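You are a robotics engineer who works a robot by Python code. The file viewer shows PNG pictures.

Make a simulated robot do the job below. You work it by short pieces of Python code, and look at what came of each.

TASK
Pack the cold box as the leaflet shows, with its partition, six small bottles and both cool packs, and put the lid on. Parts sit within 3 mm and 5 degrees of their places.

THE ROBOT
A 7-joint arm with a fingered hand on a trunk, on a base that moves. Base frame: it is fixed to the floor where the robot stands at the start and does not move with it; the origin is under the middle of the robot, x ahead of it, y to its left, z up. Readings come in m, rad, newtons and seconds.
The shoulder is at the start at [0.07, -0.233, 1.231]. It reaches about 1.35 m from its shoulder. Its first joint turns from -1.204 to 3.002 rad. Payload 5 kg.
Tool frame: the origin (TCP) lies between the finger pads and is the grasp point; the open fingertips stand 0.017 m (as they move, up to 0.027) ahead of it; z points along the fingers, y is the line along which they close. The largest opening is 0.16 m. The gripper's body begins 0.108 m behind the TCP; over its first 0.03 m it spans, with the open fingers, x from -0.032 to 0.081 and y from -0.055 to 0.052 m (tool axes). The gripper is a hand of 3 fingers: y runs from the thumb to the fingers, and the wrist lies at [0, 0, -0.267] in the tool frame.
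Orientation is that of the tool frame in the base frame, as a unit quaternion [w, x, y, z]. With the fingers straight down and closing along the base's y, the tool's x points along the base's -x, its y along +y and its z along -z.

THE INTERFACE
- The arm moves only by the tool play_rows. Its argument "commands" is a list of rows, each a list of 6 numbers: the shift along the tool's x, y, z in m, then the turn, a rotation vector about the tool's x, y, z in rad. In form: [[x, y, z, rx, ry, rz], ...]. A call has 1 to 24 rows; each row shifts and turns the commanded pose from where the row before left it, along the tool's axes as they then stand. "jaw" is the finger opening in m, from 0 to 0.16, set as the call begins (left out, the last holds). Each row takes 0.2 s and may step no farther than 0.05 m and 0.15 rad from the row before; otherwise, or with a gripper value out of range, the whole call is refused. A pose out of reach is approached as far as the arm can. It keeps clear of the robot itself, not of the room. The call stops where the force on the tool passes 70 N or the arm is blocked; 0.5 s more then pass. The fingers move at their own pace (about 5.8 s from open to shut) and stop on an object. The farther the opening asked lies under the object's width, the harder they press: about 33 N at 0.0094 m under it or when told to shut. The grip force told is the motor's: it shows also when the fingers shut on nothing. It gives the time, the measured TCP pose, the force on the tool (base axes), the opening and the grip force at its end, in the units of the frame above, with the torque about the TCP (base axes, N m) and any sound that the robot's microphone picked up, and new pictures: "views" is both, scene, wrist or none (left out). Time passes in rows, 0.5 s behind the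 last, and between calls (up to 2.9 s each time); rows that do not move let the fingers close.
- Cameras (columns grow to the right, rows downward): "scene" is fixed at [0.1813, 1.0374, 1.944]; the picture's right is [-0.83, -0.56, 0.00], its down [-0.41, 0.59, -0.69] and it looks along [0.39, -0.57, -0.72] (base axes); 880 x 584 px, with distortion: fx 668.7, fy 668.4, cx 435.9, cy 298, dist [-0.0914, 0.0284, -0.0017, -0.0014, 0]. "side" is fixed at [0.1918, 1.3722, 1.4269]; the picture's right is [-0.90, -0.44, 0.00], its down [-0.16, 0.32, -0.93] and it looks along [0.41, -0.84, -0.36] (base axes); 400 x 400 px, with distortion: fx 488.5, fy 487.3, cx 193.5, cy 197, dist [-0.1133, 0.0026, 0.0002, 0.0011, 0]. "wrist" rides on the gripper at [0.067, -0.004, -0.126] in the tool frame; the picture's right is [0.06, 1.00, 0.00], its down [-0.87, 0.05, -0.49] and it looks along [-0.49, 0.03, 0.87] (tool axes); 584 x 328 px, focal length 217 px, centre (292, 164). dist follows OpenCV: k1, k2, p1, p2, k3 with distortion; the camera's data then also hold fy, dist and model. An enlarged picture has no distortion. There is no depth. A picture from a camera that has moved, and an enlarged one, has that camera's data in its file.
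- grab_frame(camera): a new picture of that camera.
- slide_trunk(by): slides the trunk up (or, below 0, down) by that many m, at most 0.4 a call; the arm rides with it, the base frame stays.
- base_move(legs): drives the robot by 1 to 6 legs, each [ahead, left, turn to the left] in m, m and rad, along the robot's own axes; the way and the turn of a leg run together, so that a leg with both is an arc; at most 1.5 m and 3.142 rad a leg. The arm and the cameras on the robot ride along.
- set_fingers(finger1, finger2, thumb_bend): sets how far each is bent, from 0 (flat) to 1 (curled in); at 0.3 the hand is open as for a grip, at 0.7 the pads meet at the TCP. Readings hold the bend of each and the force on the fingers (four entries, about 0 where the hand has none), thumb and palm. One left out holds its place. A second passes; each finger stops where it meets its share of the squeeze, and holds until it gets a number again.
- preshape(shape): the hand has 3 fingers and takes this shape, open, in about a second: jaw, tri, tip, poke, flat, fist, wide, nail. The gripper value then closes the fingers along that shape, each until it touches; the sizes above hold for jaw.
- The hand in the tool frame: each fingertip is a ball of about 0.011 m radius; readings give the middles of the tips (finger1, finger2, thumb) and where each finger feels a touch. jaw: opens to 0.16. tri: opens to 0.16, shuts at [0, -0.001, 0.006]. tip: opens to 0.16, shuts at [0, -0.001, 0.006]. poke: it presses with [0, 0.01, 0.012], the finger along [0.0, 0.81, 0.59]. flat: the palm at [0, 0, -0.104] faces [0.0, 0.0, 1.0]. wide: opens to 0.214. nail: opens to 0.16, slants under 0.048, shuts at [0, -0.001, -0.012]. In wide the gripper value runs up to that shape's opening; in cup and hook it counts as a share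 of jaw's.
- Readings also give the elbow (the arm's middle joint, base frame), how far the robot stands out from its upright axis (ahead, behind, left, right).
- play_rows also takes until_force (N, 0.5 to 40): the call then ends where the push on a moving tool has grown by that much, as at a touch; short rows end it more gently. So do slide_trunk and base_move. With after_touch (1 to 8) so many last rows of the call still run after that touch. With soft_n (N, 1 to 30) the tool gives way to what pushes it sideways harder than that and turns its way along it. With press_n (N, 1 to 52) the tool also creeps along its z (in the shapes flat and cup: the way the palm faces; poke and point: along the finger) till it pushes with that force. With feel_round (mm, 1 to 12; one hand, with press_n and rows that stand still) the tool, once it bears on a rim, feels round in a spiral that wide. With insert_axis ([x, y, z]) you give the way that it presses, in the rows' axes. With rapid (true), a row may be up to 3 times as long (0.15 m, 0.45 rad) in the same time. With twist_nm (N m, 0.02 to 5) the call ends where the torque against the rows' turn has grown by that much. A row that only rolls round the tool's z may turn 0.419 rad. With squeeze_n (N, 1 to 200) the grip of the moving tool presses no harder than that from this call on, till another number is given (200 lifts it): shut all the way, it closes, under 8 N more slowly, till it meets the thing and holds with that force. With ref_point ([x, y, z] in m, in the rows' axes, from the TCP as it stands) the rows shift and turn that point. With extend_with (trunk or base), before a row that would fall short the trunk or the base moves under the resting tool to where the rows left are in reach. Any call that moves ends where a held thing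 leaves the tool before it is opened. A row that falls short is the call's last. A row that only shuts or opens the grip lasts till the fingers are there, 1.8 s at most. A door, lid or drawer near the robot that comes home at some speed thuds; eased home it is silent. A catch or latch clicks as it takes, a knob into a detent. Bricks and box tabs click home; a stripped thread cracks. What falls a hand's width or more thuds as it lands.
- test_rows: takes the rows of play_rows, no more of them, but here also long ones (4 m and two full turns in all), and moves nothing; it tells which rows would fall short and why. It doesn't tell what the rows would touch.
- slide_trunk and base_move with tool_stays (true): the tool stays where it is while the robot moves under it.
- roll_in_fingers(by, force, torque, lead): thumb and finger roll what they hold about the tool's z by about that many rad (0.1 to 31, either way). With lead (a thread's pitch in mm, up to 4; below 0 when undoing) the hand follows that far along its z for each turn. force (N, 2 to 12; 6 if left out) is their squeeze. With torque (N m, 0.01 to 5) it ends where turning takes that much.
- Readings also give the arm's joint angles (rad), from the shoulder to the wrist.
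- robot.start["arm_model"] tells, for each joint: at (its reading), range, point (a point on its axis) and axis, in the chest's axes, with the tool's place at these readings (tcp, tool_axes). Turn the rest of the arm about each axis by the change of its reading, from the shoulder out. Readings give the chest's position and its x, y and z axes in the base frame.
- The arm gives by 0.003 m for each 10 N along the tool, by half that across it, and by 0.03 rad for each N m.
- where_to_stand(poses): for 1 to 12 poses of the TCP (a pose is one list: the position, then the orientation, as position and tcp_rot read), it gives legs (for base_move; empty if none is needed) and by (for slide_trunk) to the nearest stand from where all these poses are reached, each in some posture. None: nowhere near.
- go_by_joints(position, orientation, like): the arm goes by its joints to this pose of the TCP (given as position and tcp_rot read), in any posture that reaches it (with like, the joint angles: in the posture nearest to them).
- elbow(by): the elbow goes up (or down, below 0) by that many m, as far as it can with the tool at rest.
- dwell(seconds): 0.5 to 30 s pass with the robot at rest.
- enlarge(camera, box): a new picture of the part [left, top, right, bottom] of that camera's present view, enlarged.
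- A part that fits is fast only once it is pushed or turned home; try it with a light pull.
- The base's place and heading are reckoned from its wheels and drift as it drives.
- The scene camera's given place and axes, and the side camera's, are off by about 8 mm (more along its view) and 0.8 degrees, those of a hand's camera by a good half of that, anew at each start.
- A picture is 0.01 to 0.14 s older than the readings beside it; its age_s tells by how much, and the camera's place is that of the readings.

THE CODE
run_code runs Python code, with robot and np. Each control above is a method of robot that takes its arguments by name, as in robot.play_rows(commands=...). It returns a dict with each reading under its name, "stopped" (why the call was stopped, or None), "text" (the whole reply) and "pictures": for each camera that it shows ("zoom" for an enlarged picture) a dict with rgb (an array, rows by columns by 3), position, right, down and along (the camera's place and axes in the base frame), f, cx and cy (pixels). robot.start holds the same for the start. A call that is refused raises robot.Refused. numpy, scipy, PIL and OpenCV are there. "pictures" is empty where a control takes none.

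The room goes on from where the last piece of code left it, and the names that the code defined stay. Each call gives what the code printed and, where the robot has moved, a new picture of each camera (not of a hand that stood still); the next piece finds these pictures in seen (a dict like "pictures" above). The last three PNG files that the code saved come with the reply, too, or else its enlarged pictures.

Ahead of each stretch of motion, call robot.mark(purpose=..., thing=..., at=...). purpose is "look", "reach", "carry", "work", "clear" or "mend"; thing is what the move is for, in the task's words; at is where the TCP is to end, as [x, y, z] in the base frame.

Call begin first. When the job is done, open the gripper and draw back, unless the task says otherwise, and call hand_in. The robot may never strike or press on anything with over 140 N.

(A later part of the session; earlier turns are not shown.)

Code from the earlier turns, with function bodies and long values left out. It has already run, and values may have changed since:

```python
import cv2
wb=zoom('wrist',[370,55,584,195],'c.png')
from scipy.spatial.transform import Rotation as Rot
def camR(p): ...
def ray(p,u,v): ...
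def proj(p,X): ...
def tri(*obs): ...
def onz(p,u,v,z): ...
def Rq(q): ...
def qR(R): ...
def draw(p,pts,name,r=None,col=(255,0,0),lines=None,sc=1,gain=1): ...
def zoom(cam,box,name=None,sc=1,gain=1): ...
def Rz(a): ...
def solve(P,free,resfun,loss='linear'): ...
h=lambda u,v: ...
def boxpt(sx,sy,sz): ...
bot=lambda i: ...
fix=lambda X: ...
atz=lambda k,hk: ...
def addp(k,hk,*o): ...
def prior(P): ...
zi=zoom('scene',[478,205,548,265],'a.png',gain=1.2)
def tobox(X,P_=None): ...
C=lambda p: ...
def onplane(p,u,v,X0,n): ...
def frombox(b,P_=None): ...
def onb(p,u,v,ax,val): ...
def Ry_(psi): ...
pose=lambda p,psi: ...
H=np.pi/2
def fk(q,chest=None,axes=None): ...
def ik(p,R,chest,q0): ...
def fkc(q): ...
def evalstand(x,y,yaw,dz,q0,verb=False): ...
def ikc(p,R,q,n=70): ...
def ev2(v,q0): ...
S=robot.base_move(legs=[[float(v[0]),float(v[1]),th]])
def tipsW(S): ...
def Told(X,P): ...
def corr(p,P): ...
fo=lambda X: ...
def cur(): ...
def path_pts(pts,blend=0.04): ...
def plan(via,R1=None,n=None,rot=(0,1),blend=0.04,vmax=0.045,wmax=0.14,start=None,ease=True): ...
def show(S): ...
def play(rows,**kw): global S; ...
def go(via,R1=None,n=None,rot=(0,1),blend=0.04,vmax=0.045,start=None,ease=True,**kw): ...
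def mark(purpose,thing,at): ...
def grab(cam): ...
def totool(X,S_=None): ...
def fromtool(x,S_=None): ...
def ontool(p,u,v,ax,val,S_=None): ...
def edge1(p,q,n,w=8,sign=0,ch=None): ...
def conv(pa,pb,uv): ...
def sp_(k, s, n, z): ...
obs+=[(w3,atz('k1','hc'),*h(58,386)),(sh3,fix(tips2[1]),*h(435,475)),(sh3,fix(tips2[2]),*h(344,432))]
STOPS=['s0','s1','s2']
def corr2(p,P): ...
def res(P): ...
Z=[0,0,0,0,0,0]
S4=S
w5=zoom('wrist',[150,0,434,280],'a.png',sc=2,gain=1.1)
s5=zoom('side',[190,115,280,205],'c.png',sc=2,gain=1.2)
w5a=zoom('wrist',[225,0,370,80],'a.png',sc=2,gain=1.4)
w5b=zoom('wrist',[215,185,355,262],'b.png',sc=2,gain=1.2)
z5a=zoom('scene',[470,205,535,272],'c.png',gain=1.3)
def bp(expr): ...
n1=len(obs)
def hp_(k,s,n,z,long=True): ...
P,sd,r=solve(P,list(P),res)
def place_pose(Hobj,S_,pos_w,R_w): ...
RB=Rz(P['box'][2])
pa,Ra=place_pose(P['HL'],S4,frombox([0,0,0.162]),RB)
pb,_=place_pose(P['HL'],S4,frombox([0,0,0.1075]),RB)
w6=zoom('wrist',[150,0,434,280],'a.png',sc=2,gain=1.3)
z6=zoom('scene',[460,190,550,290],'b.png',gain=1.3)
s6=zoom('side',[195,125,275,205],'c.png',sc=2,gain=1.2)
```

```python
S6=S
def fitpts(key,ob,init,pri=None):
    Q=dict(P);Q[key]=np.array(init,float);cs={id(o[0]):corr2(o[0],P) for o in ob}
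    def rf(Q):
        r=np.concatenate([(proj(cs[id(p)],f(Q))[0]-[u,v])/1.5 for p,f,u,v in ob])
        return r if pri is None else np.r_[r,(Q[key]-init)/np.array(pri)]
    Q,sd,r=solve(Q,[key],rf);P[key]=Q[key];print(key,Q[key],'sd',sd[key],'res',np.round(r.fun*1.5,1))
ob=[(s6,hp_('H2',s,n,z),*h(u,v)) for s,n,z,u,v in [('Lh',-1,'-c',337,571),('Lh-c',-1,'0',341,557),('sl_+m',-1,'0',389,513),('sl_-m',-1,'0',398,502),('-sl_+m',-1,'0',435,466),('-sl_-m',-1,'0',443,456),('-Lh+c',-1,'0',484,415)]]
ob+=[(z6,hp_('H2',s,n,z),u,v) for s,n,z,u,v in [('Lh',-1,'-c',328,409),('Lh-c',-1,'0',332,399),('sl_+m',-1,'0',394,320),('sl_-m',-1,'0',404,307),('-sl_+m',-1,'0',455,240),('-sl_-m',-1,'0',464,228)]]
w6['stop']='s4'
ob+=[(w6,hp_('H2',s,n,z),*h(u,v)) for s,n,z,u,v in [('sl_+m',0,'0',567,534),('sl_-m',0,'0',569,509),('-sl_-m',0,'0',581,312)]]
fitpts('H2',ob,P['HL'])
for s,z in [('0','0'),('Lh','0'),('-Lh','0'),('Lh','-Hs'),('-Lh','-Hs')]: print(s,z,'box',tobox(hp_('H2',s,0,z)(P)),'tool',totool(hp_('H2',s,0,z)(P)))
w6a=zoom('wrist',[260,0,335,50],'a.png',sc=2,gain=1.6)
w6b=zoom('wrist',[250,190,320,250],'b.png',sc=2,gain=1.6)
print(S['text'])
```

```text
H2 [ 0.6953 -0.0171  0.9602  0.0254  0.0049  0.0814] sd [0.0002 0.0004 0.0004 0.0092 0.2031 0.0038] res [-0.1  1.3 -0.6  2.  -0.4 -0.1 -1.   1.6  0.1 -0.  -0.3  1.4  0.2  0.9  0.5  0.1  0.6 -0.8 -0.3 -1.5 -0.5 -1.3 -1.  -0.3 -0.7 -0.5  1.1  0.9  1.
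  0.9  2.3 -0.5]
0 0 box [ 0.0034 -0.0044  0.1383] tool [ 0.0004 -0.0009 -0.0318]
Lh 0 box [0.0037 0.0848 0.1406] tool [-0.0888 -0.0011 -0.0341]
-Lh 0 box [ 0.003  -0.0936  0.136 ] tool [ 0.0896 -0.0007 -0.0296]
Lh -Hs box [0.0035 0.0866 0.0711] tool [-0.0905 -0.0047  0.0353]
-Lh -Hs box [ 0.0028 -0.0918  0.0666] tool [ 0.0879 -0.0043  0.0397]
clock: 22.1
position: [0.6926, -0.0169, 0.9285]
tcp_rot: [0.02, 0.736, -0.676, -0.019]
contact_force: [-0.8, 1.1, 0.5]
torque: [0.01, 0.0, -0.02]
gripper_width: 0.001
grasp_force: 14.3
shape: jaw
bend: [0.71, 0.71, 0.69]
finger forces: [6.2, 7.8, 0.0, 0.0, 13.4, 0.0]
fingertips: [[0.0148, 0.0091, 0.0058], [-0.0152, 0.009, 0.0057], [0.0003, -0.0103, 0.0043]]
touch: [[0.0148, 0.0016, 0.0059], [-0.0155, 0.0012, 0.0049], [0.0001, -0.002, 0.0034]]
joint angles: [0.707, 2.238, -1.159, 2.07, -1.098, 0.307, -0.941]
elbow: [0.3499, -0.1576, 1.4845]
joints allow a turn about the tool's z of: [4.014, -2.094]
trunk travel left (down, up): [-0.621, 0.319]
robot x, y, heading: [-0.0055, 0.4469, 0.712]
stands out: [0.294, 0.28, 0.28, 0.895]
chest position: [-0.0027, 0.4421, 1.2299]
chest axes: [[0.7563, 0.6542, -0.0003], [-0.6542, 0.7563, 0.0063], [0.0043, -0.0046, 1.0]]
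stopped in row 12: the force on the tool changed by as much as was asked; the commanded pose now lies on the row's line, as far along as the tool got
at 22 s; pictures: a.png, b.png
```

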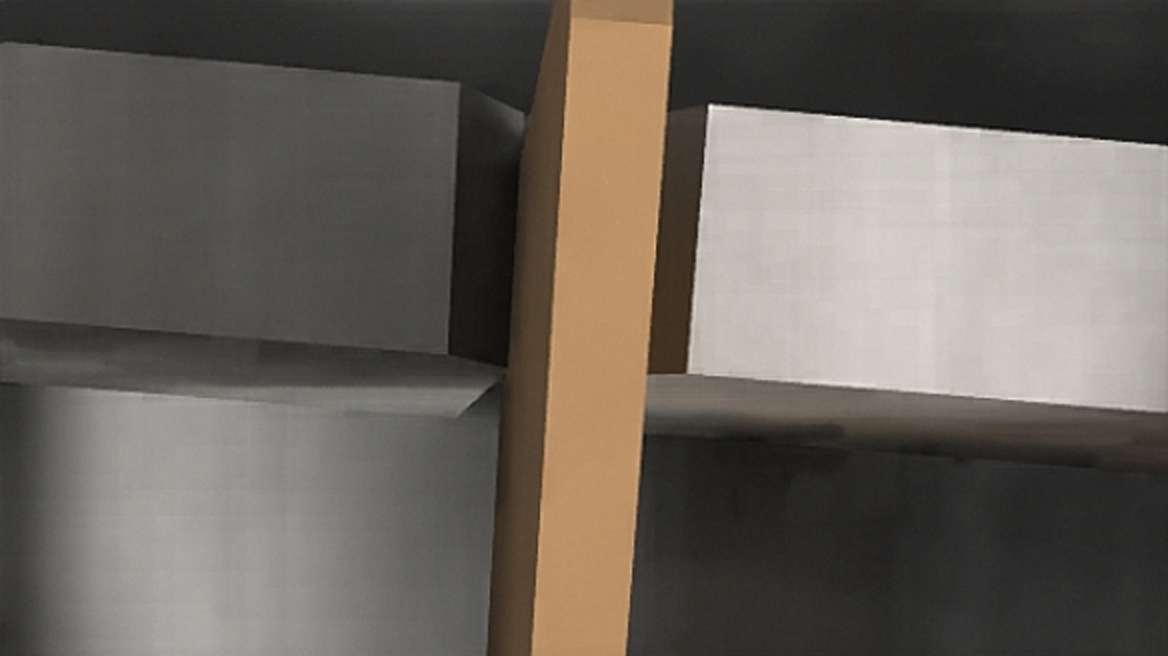

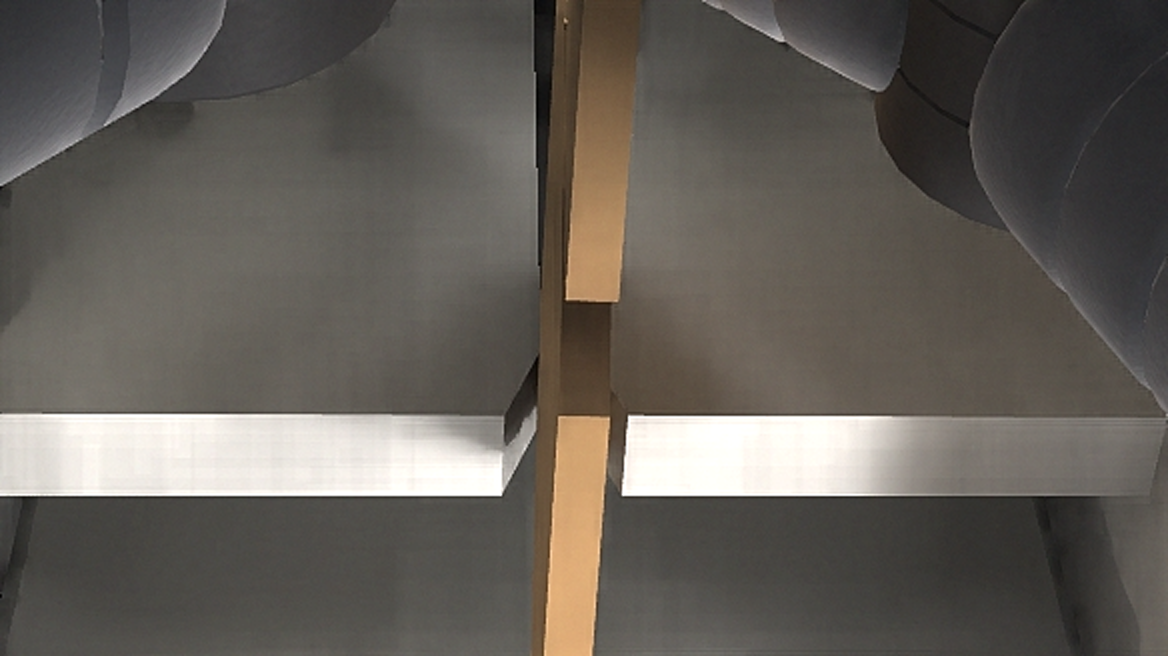

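```python
def fitstop(key,ob,pri=[.001]*3+[.003]*3):
    for o in ob: o[0]['stop']=key
    Q=dict(P);Q[key]=np.zeros(6)
    def rf(Q): return np.r_[np.concatenate([(proj(corr2(p,Q),f(Q))[0]-[u,v])/1.5 for p,f,u,v in ob]),Q[key]/pri]
    Q,sd,r=solve(Q,[key],rf);P[key]=Q[key];print(key,Q[key],'res',np.round(r.fun*1.5,1))
fitstop('s6',[(p,bp(e),*h(u,v)) for p,e,u,v in [(w6a,'mo,-r1,rh',459,82),(w6a,'mo,-r0,rh',449,353),(w6a,'-mo,-r1,rh',708,103),(w6a,'-mo,-r0,rh',689,374),(w6b,'mo,r0,rh',505,414),(w6b,'mo,r1,rh',501,495),(w6b,'-mo,r0,rh',628,416),(w6b,'-mo,r1,rh',622,496),(w6,'wx,-r0,rh',373,46),(w6,'-wx,-r1,rh',807,35),(w6,'wx,-r0,fl',432,65)]])
ob+=[(p,hp_('H2',s,n,z),*h(u,v)) for p,s,n,z,u,v in [(w6a,'-Lh+c',1,'0',571,17),(w6a,'-Lh+c',-1,'0',672,25),(w6b,'sl_-m',0,'0',592,301),(w6b,'sl_+m',0,'0',583,416)]]
s6a=zoom('side',[220,160,255,195],'a.png',sc=2,gain=1.3)
z6a=zoom('scene',[475,240,515,280],'b.png',gain=1.3)
fitpts('H2',ob,P['H2'],[1,1,1,1,.05,1])
for s,z in [('0','0'),('Lh','0'),('-Lh','0'),('Lh','-Hs'),('-Lh','-Hs')]: print(s,z,'box',tobox(hp_('H2',s,0,z)(P)),'tool',totool(hp_('H2',s,0,z)(P)))
print(tobox(S['position']))
```

```text
s6 [ 0.0012  0.0011 -0.0005  0.0037 -0.0026  0.0011] res [-0.5  1.9 -1.5 -2.3  1.3  2.7  0.1 -2.9 -0.3  1.5 -0.1 -0.3  0.7  0.7  0.6 -0.8  1.2  0.3  1.   0.8  0.2 -1.3  1.8  1.6 -0.8  1.8 -1.3  0.5]
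H2 [ 0.6946 -0.0157  0.9614  0.028  -0.0121  0.0829] sd [0.0001 0.0001 0.0001 0.0044 0.0451 0.0012] res [ 0.4  0.2  0.1  0.8  0.1 -1.1 -0.6  0.6  0.4 -0.9  0.   0.5  0.4  0.2  0.8  0.4  1.  -0.4 -0.1 -1.1 -0.3 -0.9 -1.   0.1 -0.7 -0.1  0.4  0.3  0.2
  0.4  1.  -0.2 -1.  -0.4  1.1  0.7 -0.6 -0.5 -0.  -0.2 -0.   0.   0.   0.  -0.5  0. ]
0 0 box [ 0.0028 -0.0029  0.1395] tool [-0.001  -0.0002 -0.033 ]
Lh 0 box [0.003  0.0863 0.1419] tool [-0.0902 -0.0003 -0.0353]
-Lh 0 box [ 0.0026 -0.0921  0.137 ] tool [ 0.0881 -0.0002 -0.0306]
Lh -Hs box [0.0039 0.0882 0.0725] tool [-0.0921 -0.005   0.034 ]
-Lh -Hs box [ 0.0035 -0.0902  0.0676] tool [ 0.0863 -0.005   0.0387]
[ 0.0007 -0.0039  0.1066]
at 22 s; pictures: a.png, b.png
```

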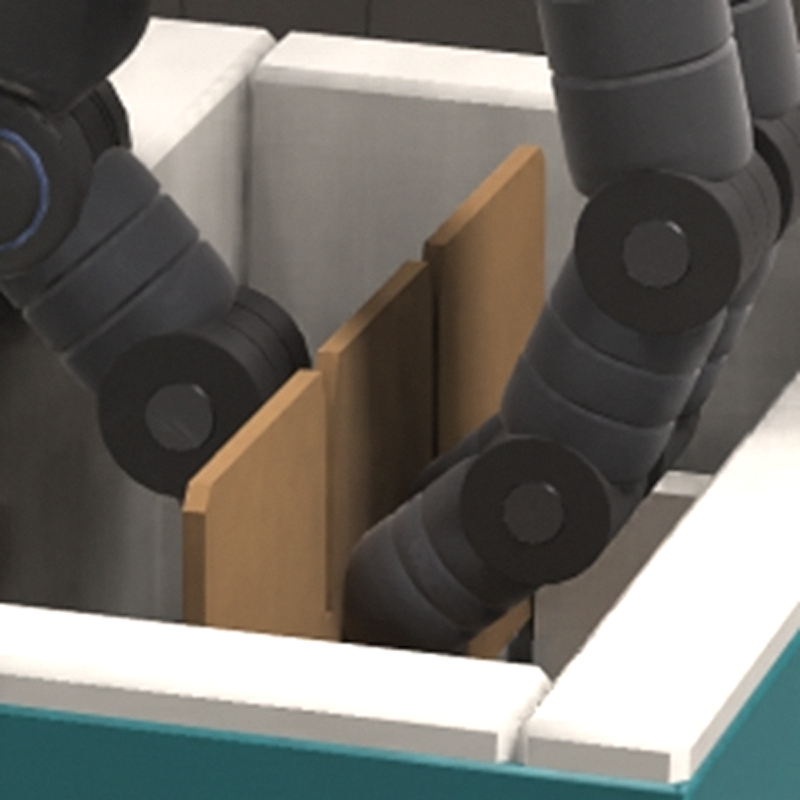

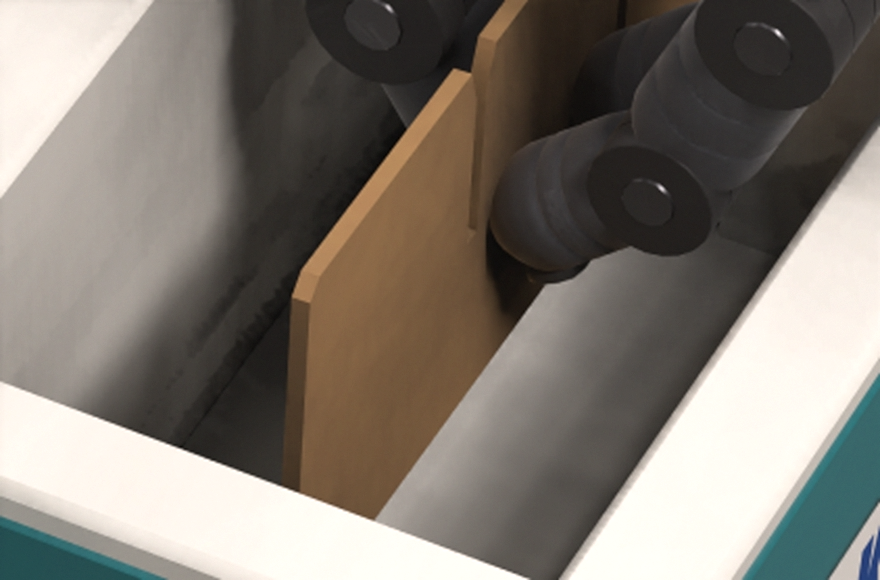

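```python
p0,R0_=cur();tgt=frombox([0.0,-0.003,0.163])
mark('clear','long partition strip',tgt)
rows=[Z,Z]+plan([tgt],Ry_(H+P['box'][2]),n=5,rot=(0.3,1))
play(rows,jaw=0.009)
w7=zoom('wrist',[150,0,434,280],'a.png',sc=2,gain=1.3)
z7=zoom('scene',[460,190,550,290],'b.png',gain=1.3)
s7=zoom('side',[195,125,275,205],'c.png',sc=2,gain=1.2)
```

```text
t 25.1 pos [0.6901, -0.0162, 0.9872] psi 1.6571 z [-0.0101  0.0038 -0.9999] F [-0.9, 0.7, -0.7] T [0.01, -0.01, 0.0] w 0.0076 gf 0.1 stop None
   tips [[0.0149, 0.0149, 0.0066], [-0.0144, 0.0141, 0.0063], [0.0002, -0.0164, 0.0048]] ff [0.0, 0.1, 0.0, 0.0, 0.1, 0.0] q [0.721, 2.32, -1.091, 2.096, -1.117, 0.36, -0.946]
   > joints allow a turn about the tool's z of: [4.014, -2.094]
at 25 s; pictures: scene, wrist, side, a.png, b.png, c.png
```

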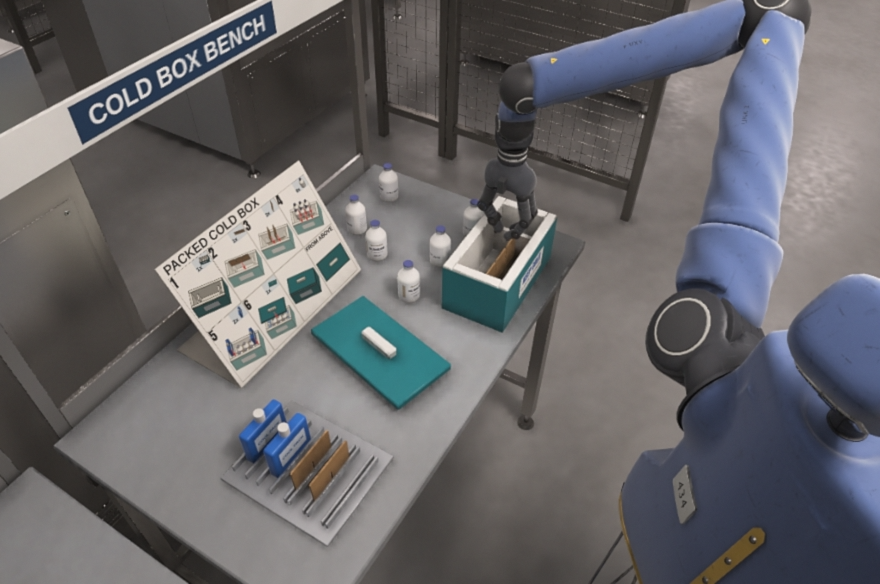

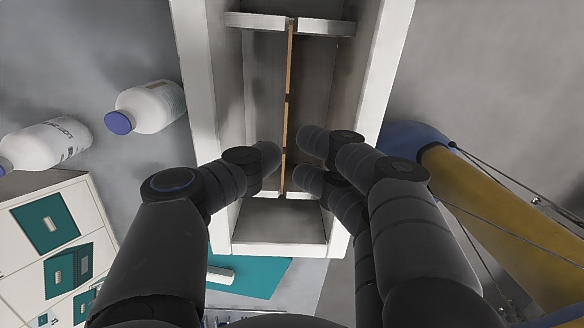

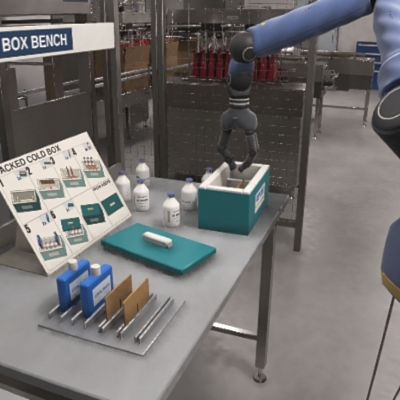

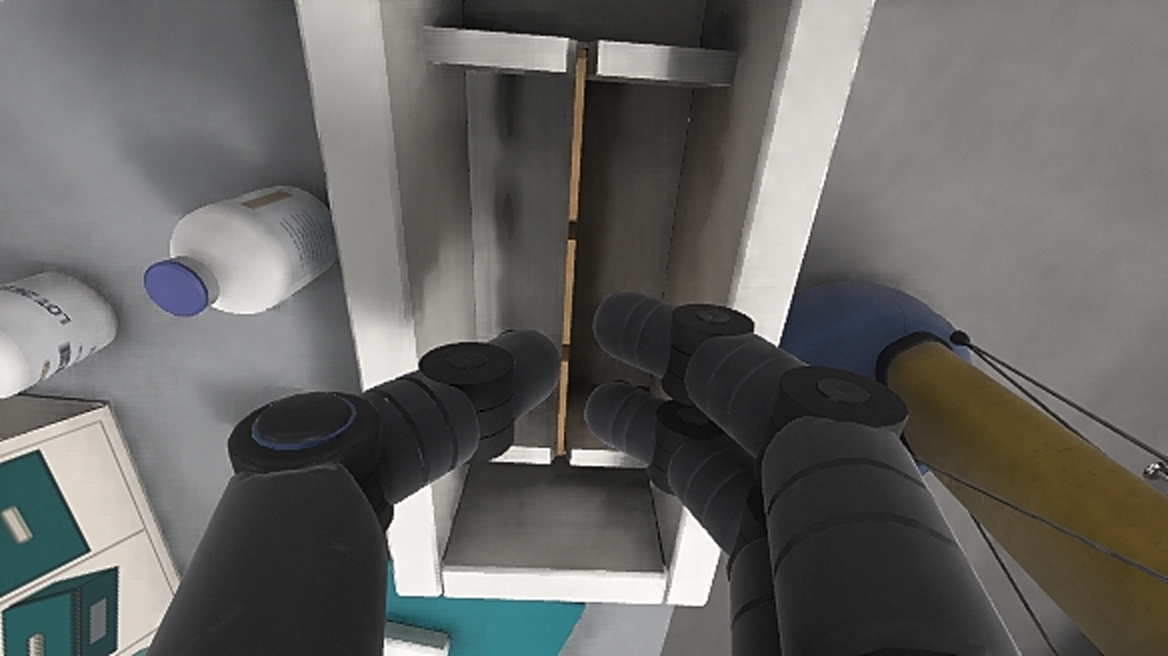

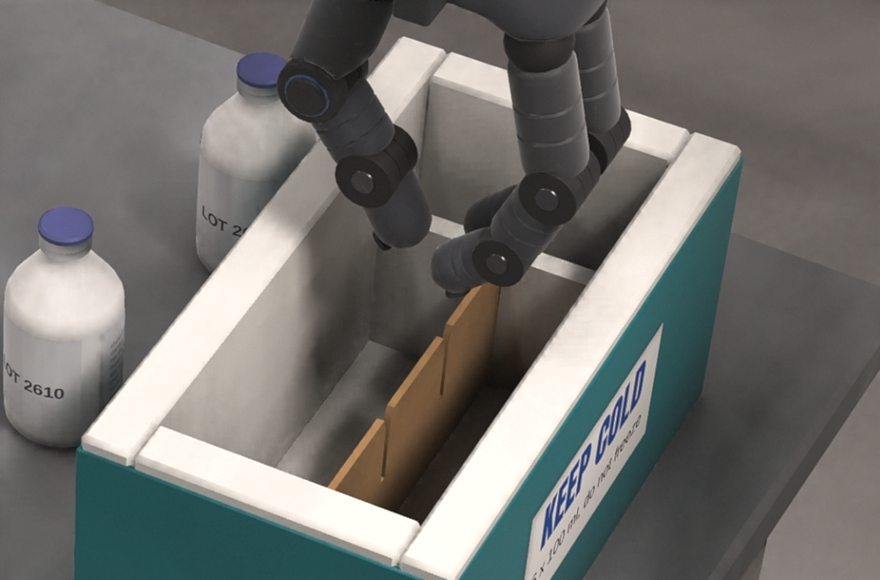

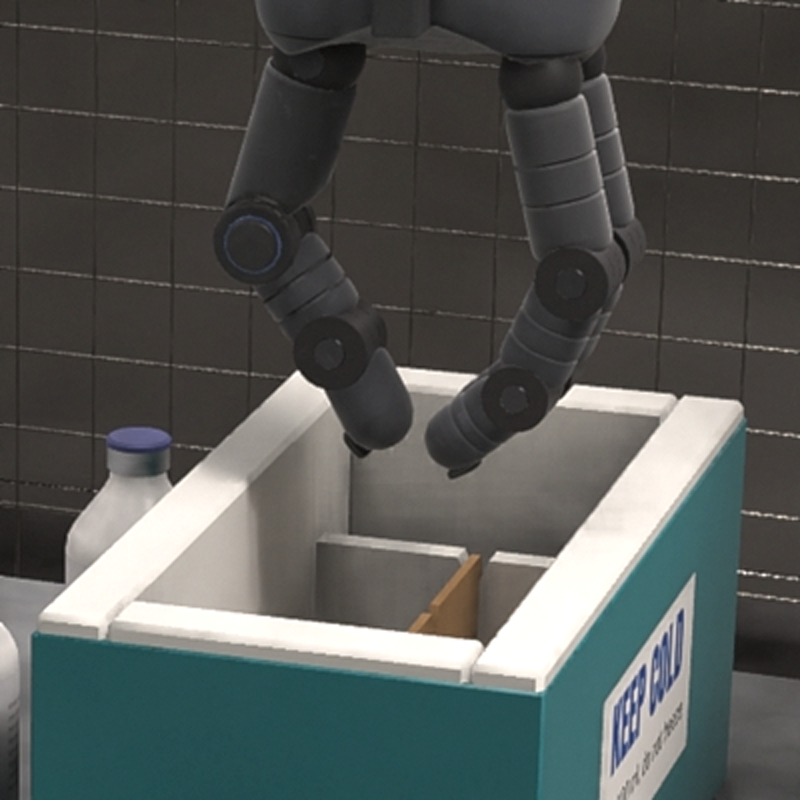

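```python
S7=S
PCAL={k:v.copy() for k,v in P.items()}
REF={'scene':(z6,[460,190,550,290]),'side':(s6,[195,125,275,205])}
def track_box(verb=True):
    ob=[]
    for cam,(ref,bx) in REF.items():
        new=zoom(cam,bx);c=corr(ref,PCAL)
        g0=cv2.cvtColor(ref['rgb'],cv2.COLOR_RGB2GRAY).astype(np.float32);g1=cv2.cvtColor(new['rgb'],cv2.COLOR_RGB2GRAY).astype(np.float32)
        a,b,hh=PCAL['bs']/[2,2,1]
        for X in [(a,b,hh),(-a,b,hh),(-a,-b,hh),(.054,b,.131),(-.054,b,.131),(-.054,-.13,.134),(-a,.065,.098),(-a,-.065,.098)]:
            q=proj(c,frombox(X,PCAL))[0];u,v=np.round(q).astype(int);w=9 if cam=='side' else 16;s=7 if cam=='side' else 22
            if u-w-s<0 or v-w-s<0 or u+w+s>=g0.shape[1] or v+w+s>=g0.shape[0]: continue
            m=cv2.matchTemplate(g1[v-w-s:v+w+s+1,u-w-s:u+w+s+1],g0[v-w:v+w+1,u-w:u+w+1],cv2.TM_CCOEFF_NORMED)
            j,i=np.unravel_index(m.argmax(),m.shape)
            if m.max()<0.95 or not(0<i<2*s and 0<j<2*s): continue
            sub=lambda a,b,c:0.5*(a-c)/(a-2*b+c)
            ob.append((c,X,q+[i-s+sub(*m[j,i-1:i+2]),j-s+sub(*m[j-1:j+2,i])]))
    Q,sd,r=solve(P,['box'],lambda Q:np.concatenate([proj(c,frombox(X,Q))[0]-q for c,X,q in ob]),loss='soft_l1')
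    P['box']=Q['box']
    if verb: print('box',Q['box'],'moved',Q['box']-PCAL['box'],'n',len(ob),'rms',r.fun.std().round(2))
track_box()
w7a=zoom('wrist',[215,5,370,112],'a.png',sc=2,gain=1.5)
w7b=zoom('wrist',[235,135,335,210],'b.png',sc=2,gain=1.3)
z7a=zoom('scene',[482,235,530,282],'c.png',gain=1.4)
```

```text
box [ 0.6929 -0.013   0.0852] moved [ 0.0014  0.     -0.    ] n 13 rms 0.25
at 25 s; pictures: a.png, b.png, c.png
```

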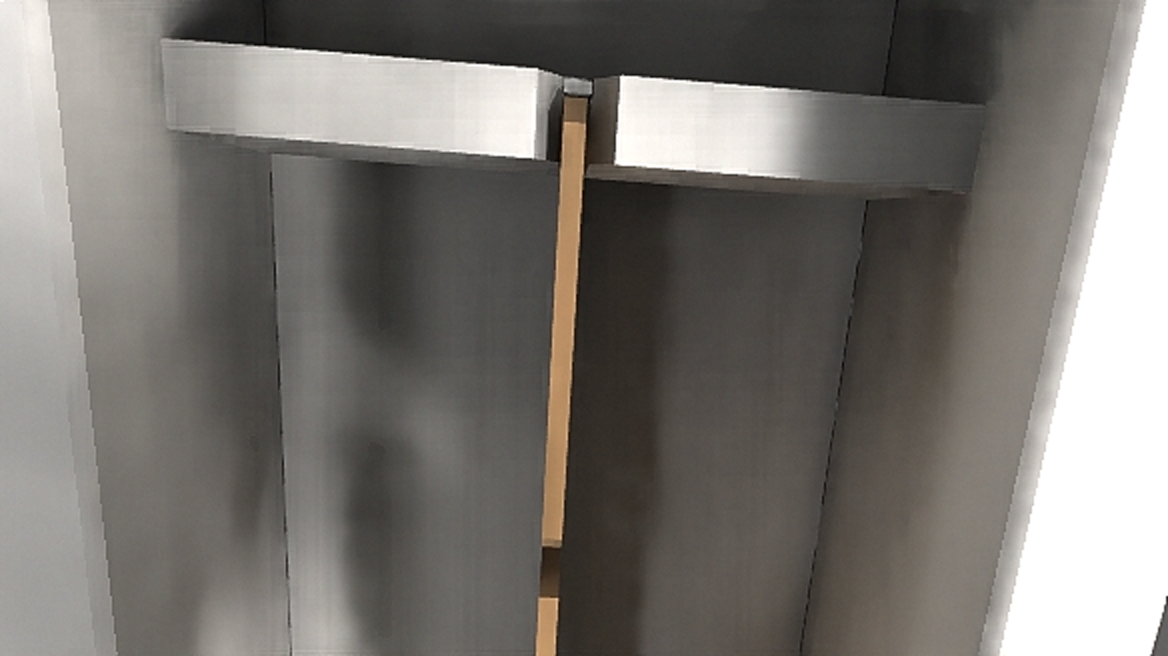

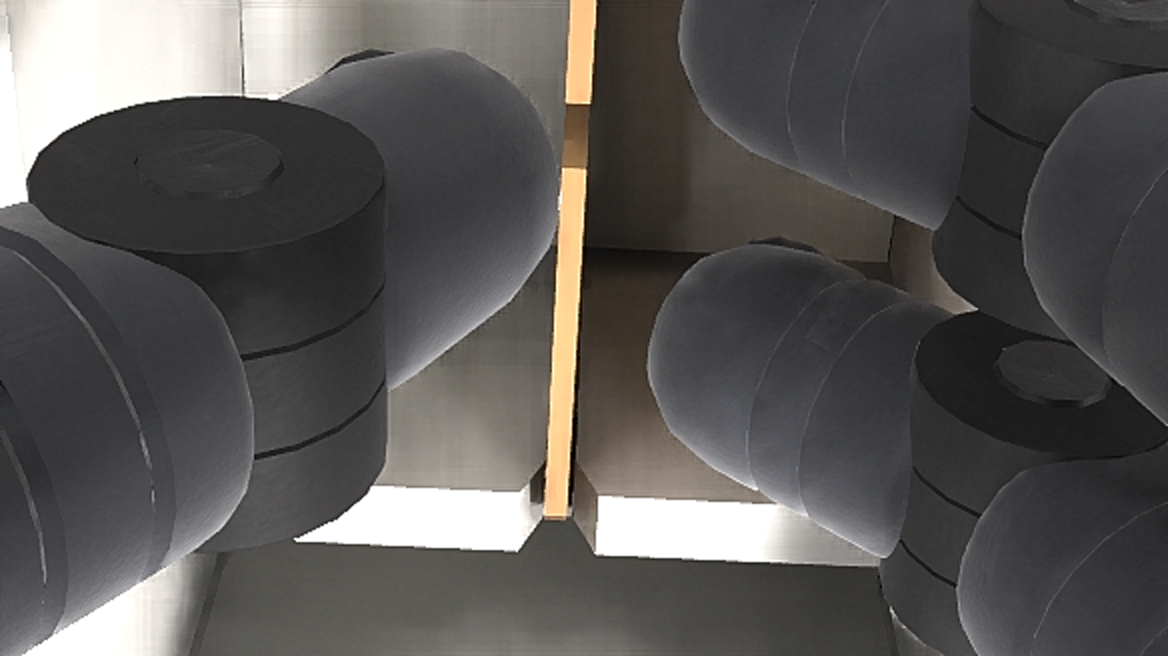

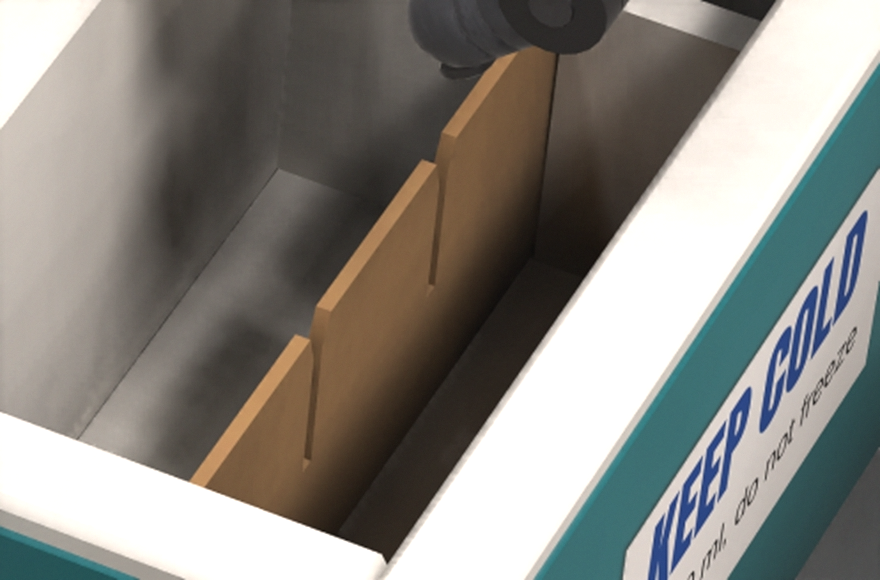

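```python
fitstop('s7',[(p,bp(e),*h(u,v)) for p,e,u,v in [(w7a,'mo,-r1,rh',539,68),(w7a,'mo,-r0,rh',535,159),(w7a,'-mo,-r1,rh',620,75),(w7a,'-mo,-r0,rh',615,165),(w7a,'wx,-r1,rh',161,38),(w7a,'wx,-r0,rh',166,130),(w7a,'-wx,-r1,rh',986,105),(w7a,'wx,-r0,fl',271,154),(w7a,'-wx,-r0,fl',865,200),(w7b,'mo,r0,rh',520,491),(w7b,'mo,r1,rh',517,551),(w7b,'-mo,r0,rh',598,494),(w7b,'-mo,r1,rh',595,554)]])
ob=[(p,hp_('H3',s,n,z),*h(u,v)) for p,s,n,z,u,v in [(w7a,'-Lh+c',0,'0',574,122),(w7a,'-sl_-m',0,'0',551,539),(w7a,'-sl_+m',0,'0',548,597),(w7b,'sl_-m',0,'0',578,104),(w7b,'sl_+m',0,'0',575,168),(w7b,'Lh-c',0,'0',556,518)]]
ob+=[(z7a,hp_('H3',s,n,z),u,v) for s,n,z,u,v in [('sl_+m',-1,'0',310,339),('sl_-m',-1,'0',330,311),('-sl_+m',-1,'0',436,164),('-sl_-m',-1,'0',456,137)]]
fitpts('H3',ob,np.r_[frombox([0,0,0.089]),0,0,0.085],[1,1,1,1,.02,1])
for s,z in [('0','0'),('Lh','0'),('-Lh','0'),('sl_','0'),('-sl_','0')]: print(s,z,'box',tobox(hp_('H3',s,0,z)(P)))
print(onb(z7a,535,257,0,-0.0016),onb(z7a,340,530,0,-0.0016),onb(z7a,278,168,1,-0.0829))
print(P['C1'],P['C2'],P['dim'])
```

```text
s7 [ 0.0004  0.0003 -0.0007  0.0016 -0.001   0.0007] res [-1.2  0.9 -1.  -1.4  0.4  0.8  0.  -1.2  1.1  0.8  1.9 -1.1 -1.5  0.4 -0.7 -1.1  0.5 -1.  -0.5  1.6 -0.2 -0.5  0.8  1.9  0.5 -0.3  0.6  0.4 -1.1
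  0.8 -0.5  0.4]
H3 [ 0.6934 -0.0136  0.9116  0.0045 -0.0006  0.0851] sd [0.0001 0.0001 0.0002 0.0054 0.02   0.0026] res [-0.7  1.6 -0.2  0.3 -0.2  0.5 -0.6 -0.3 -0.8  0.2 -0.5 -1.   0.7 -0.3  1.1 -0.6  0.5  0.3  0.   0.2  0.  -0.   0.   0.  -0.   0. ]
0 0 box [ 0.0005 -0.0006  0.0896]
Lh 0 box [0.0005 0.0886 0.09  ]
-Lh 0 box [ 0.0004 -0.0898  0.0893]
sl_ 0 box [0.0005 0.0273 0.0898]
-sl_ 0 box [ 0.0005 -0.0285  0.0895]
[-0.0016 -0.0844  0.0188] [-0.0016  0.0078  0.021 ] [ 0.0542 -0.0829  0.0194]
[ 0.6806  0.6188  0.0446 -0.0004] [ 0.7225  0.6207  0.0462 -0.0016] [0.0892 0.0533 0.0031 0.0044 0.0032 0.0751 0.0279]
at 25 s; pictures: none, as the robot has not moved
```

```python
def Rx(a): return Rot.from_rotvec([a,0,0]).as_matrix()
def Rt(psi,tilt=0,lean=0): return Ry_(psi)@Rot.from_rotvec([0,lean,0]).as_matrix()@Rx(tilt)
print(Rt(H+0.044,-0.057)[:,2])
p0,_=cur();g=np.array([0.6806,0.6188,0.8945])
mark('reach','first cross strip',g)
go([p0+[0,0.03,0.04],g+[0,-0.01,0.125],g+[0,0,0.033]],Rt(H+0.044,-0.05),blend=[0.05,0.08],vmax=0.048,jaw=0.016)
S8=S
w8=zoom('wrist',[150,0,434,250],'a.png',sc=2,gain=1.3)
w8a=zoom('wrist',[240,50,340,200],'b.png',sc=2,gain=1.3)
```

```text
[-0.0569 -0.0025 -0.9984]
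t 30.2 pos [0.6798, 0.6202, 0.9262] psi 1.6175 z [-0.0452 -0.0039 -0.999 ] F [0.2, -0.8, -0.3] T [-0.02, -0.02, 0.01] w 0.0149 gf 0.1 stop None
   tips [[0.0159, 0.0191, 0.0069], [-0.0152, 0.018, 0.0058], [-0.0001, -0.0201, 0.0057]] ff [0.0, 0.0, 0.1, 0.1, 0.0, 0.0] q [-0.794, 2.384, 0.606, 2.136, -0.972, 0.305, 0.288]
   > joints allow a turn about the tool's z of: [2.793, -3.316]
at 30 s; pictures: scene, wrist, side, a.png, b.png
```

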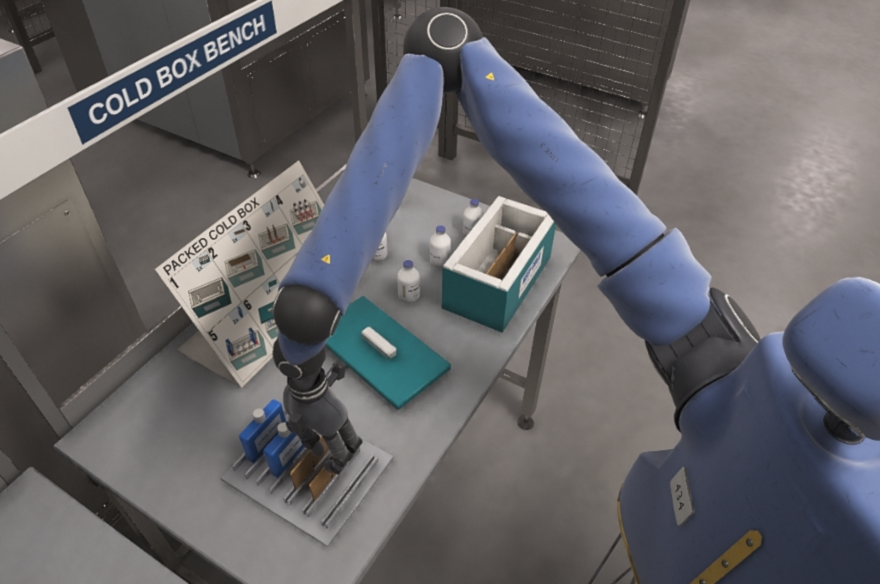

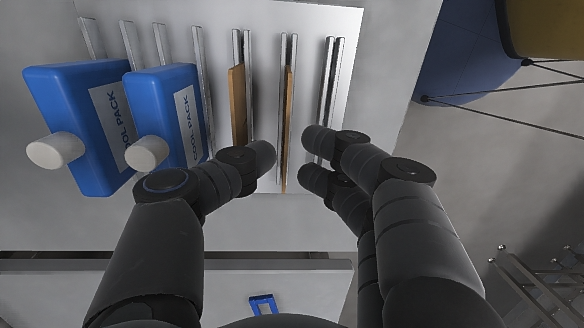

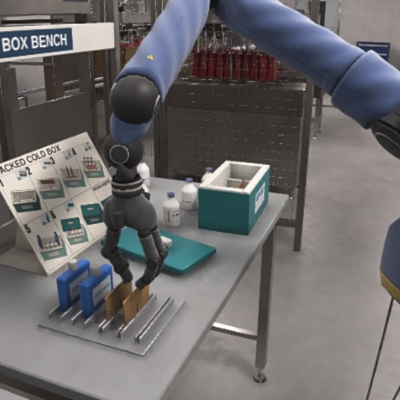

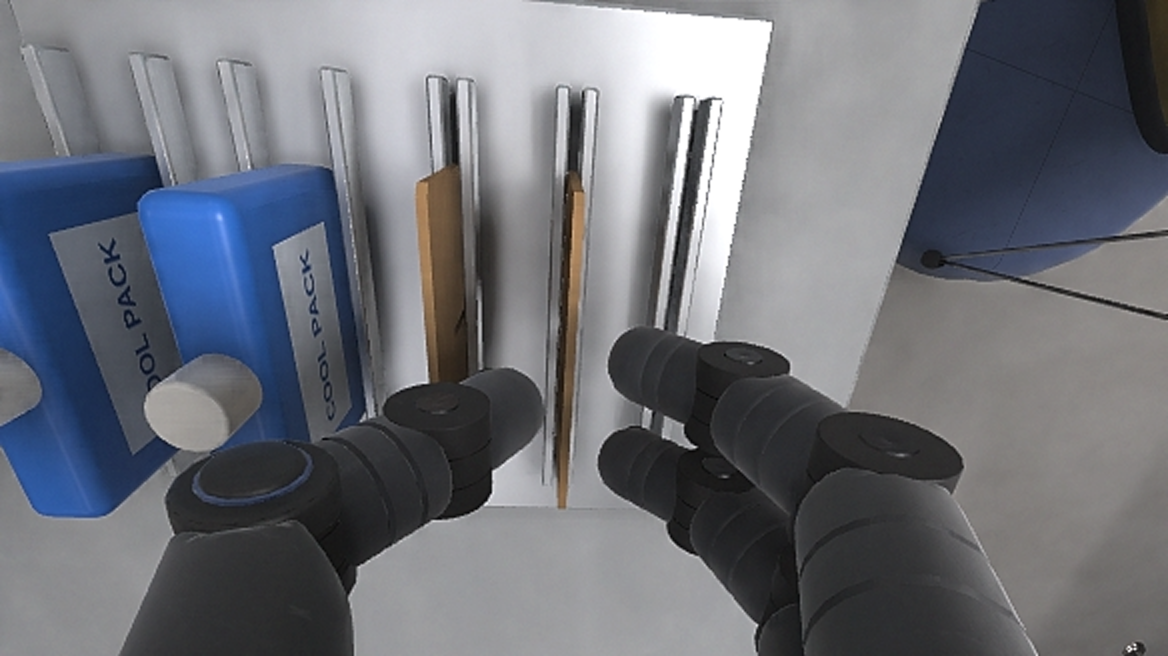

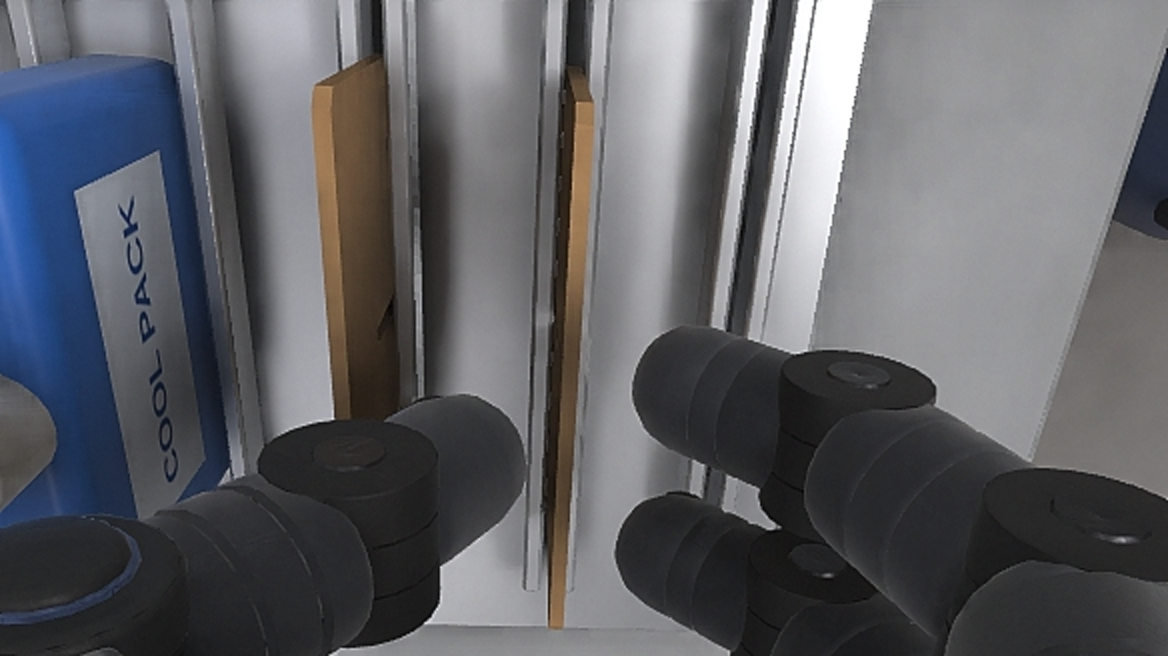

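```python
a=onz(C(w8a),*h(584,125),0.897);b=onz(C(w8a),*h(557,628),0.897);m=(a+b)/2;d=b-a;yaw=np.arctan2(-d[0],d[1]);print(m,np.linalg.norm(d),yaw)
g=np.array([m[0]-0.0003,m[1],0.8945])
go([g],Rt(H+yaw,-0.05),n=5,jaw=0.013)
e=totool(m-[0,0,0.008]);print(e)
if abs(e[1]+0.0005)<0.0015:
    play([Z]*3,jaw=0.0,squeeze_n=18)
S9=S
w9=zoom('wrist',[150,0,434,280],'a.png',sc=2,gain=1.3)
sh9=zoom('side',[75,225,185,350],'b.png',sc=2,gain=1.4)
```

```text
[0.6807 0.6199 0.897 ] 0.10077452758373864 0.049399953753328334
t 32.2 pos [0.681, 0.6219, 0.8937] psi 1.6175 z [-0.0452 -0.0039 -0.999 ] F [0.7, -1.0, 0.7] T [-0.04, -0.01, 0.01] w 0.012 gf 0.1 stop None
   tips [[0.0145, 0.0169, 0.0069], [-0.0153, 0.0168, 0.0055], [-0.0005, -0.018, 0.0048]] ff [0.0, 0.1, 0.0, 0.0, 0.0, 0.0] q [-0.845, 2.391, 0.593, 2.128, -0.939, 0.258, 0.286]
   > joints allow a turn about the tool's z of: [2.793, -3.316]
[0.002  0.0001 0.0047]
t 33.8 pos [0.6809, 0.6218, 0.8936] psi 1.6175 z [-0.0452 -0.0039 -0.999 ] F [1.1, -0.3, -1.1] T [-0.01, 0.02, -0.01] w 0.0 gf 17.8 stop None
   tips [[0.015, 0.0105, 0.0069], [-0.015, 0.0097, 0.006], [0.0002, -0.0101, 0.0053]] ff [9.6, 7.4, 0.0, 0.0, 16.7, 0.0] q [-0.845, 2.391, 0.593, 2.128, -0.941, 0.26, 0.288]
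   > mean force: [0.04, -0.09, 0.2]
   > touch: [[0.0153, 0.0022, 0.0058], [-0.0149, 0.0015, 0.0062], [-0.001, -0.0009, 0.0058]]
   > joints allow a turn about the tool's z of: [2.793, -3.316]
at 34 s; pictures: scene, wrist, side, a.png, b.png
```

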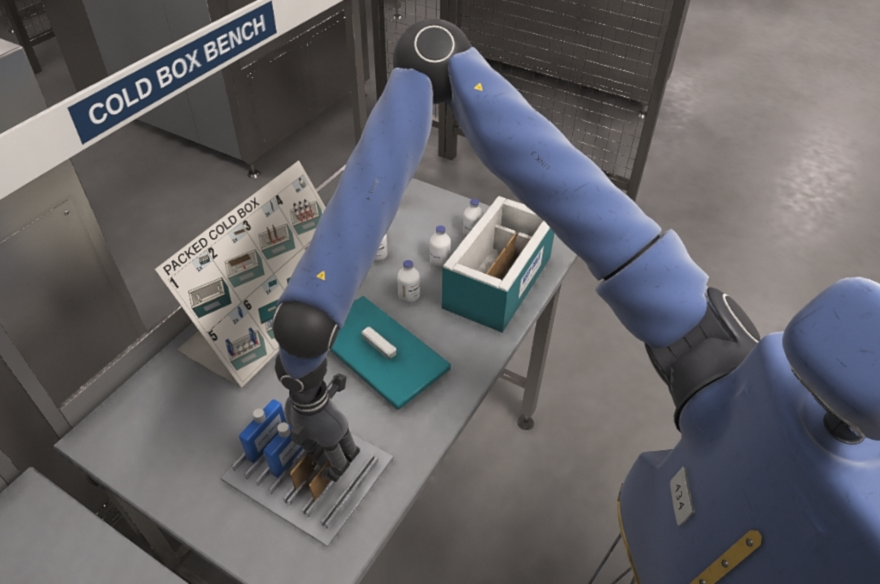

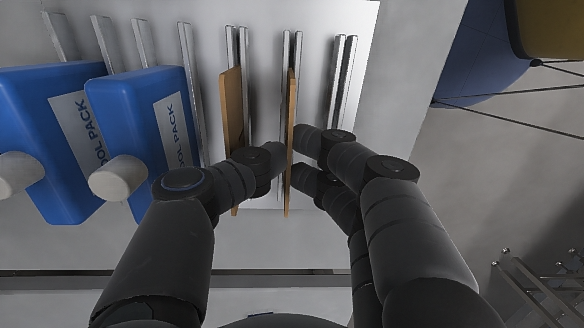

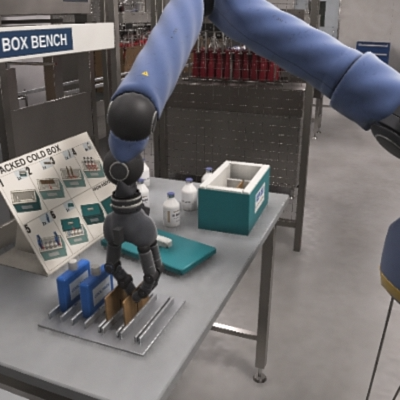

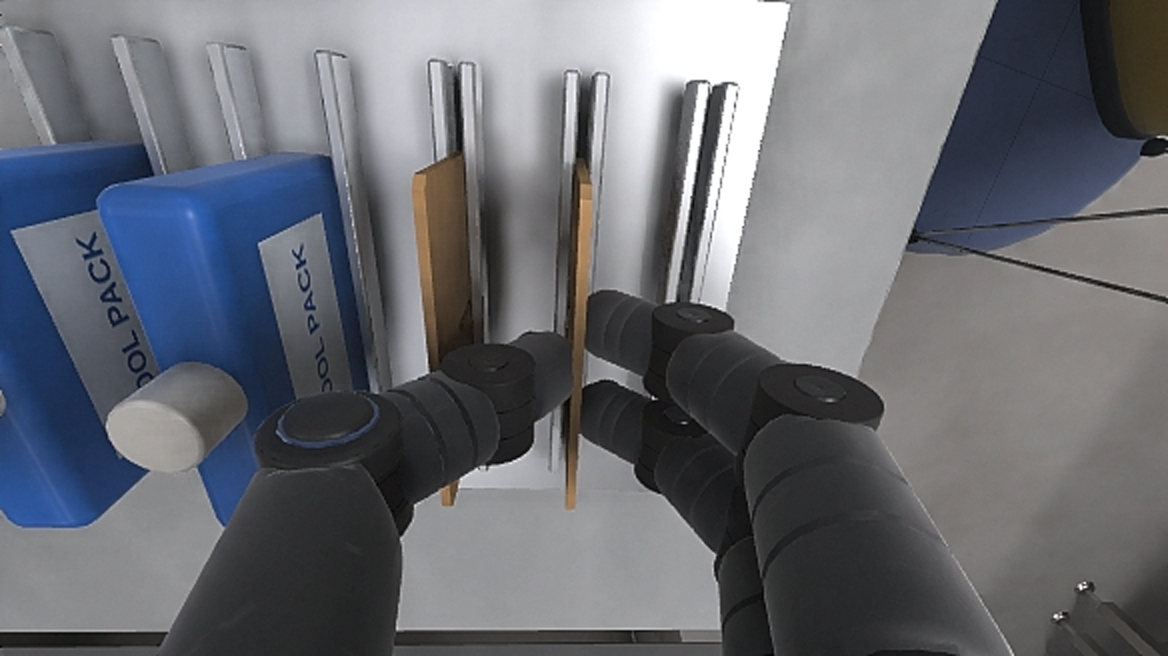

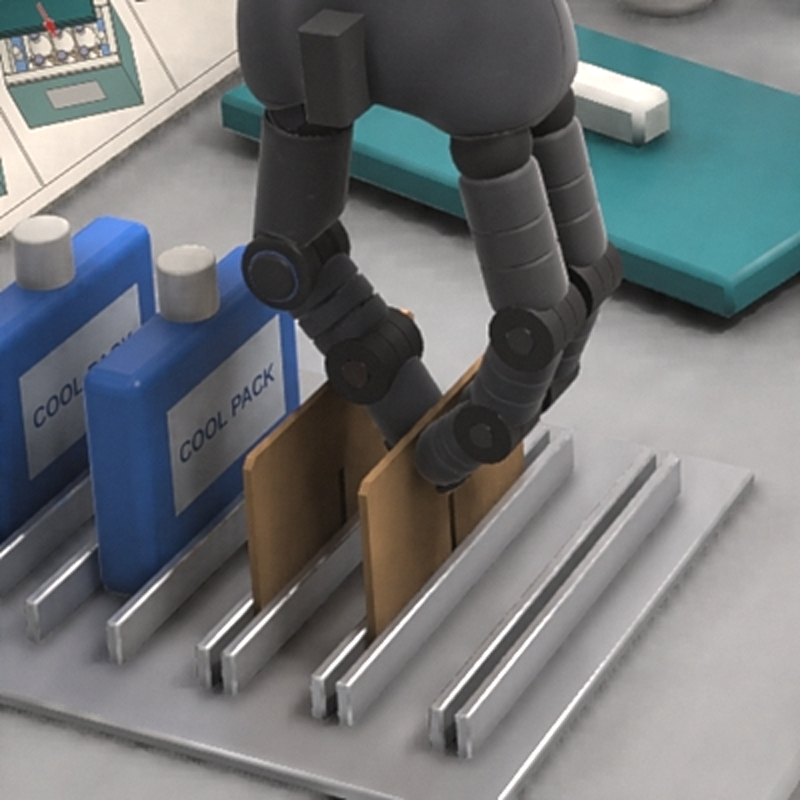

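```python
p0,_=cur();tgt=frombox([0.002,-0.0285,0.211])
mark('carry','first cross strip',frombox([0.002,-0.0285,0.087]))
go([p0+[0,0,0.17],tgt+[0,0,0.03],tgt],Rt(P['box'][2],-0.05),rot=(0.17,0.9),blend=[0.12,0.03],n=22,vmax=0.048)
S10=S
w10=zoom('wrist',[150,0,434,250],'a.png',sc=2,gain=1.1)
z10=zoom('scene',[470,165,560,260],'b.png',gain=1.2)
s10=zoom('side',[208,130,272,194],'c.png',sc=2,gain=1.2)
```

```text
t 39.7 pos [0.7015, -0.0455, 1.0322] psi 0.0901 z [-0.0064  0.0537 -0.9985] F [-0.4, 0.2, 0.1] T [0.01, 0.01, -0.01] w 0.0 gf 18.3 stop None
   tips [[0.015, 0.0087, 0.0066], [-0.015, 0.0097, 0.006], [0.0002, -0.0101, 0.0053]] ff [9.2, 8.4, 0.0, 0.0, 17.6, 0.1] q [0.766, 2.346, -1.07, 2.002, -1.189, 0.461, 0.51]
   > touch: [[0.015, 0.0014, 0.0057], [-0.0151, 0.0021, 0.0052], [0.0008, -0.0005, 0.0053]]
   > joints allow a turn about the tool's z of: [2.443, -3.665]
at 40 s; pictures: scene, wrist, side, a.png, b.png, c.png
```

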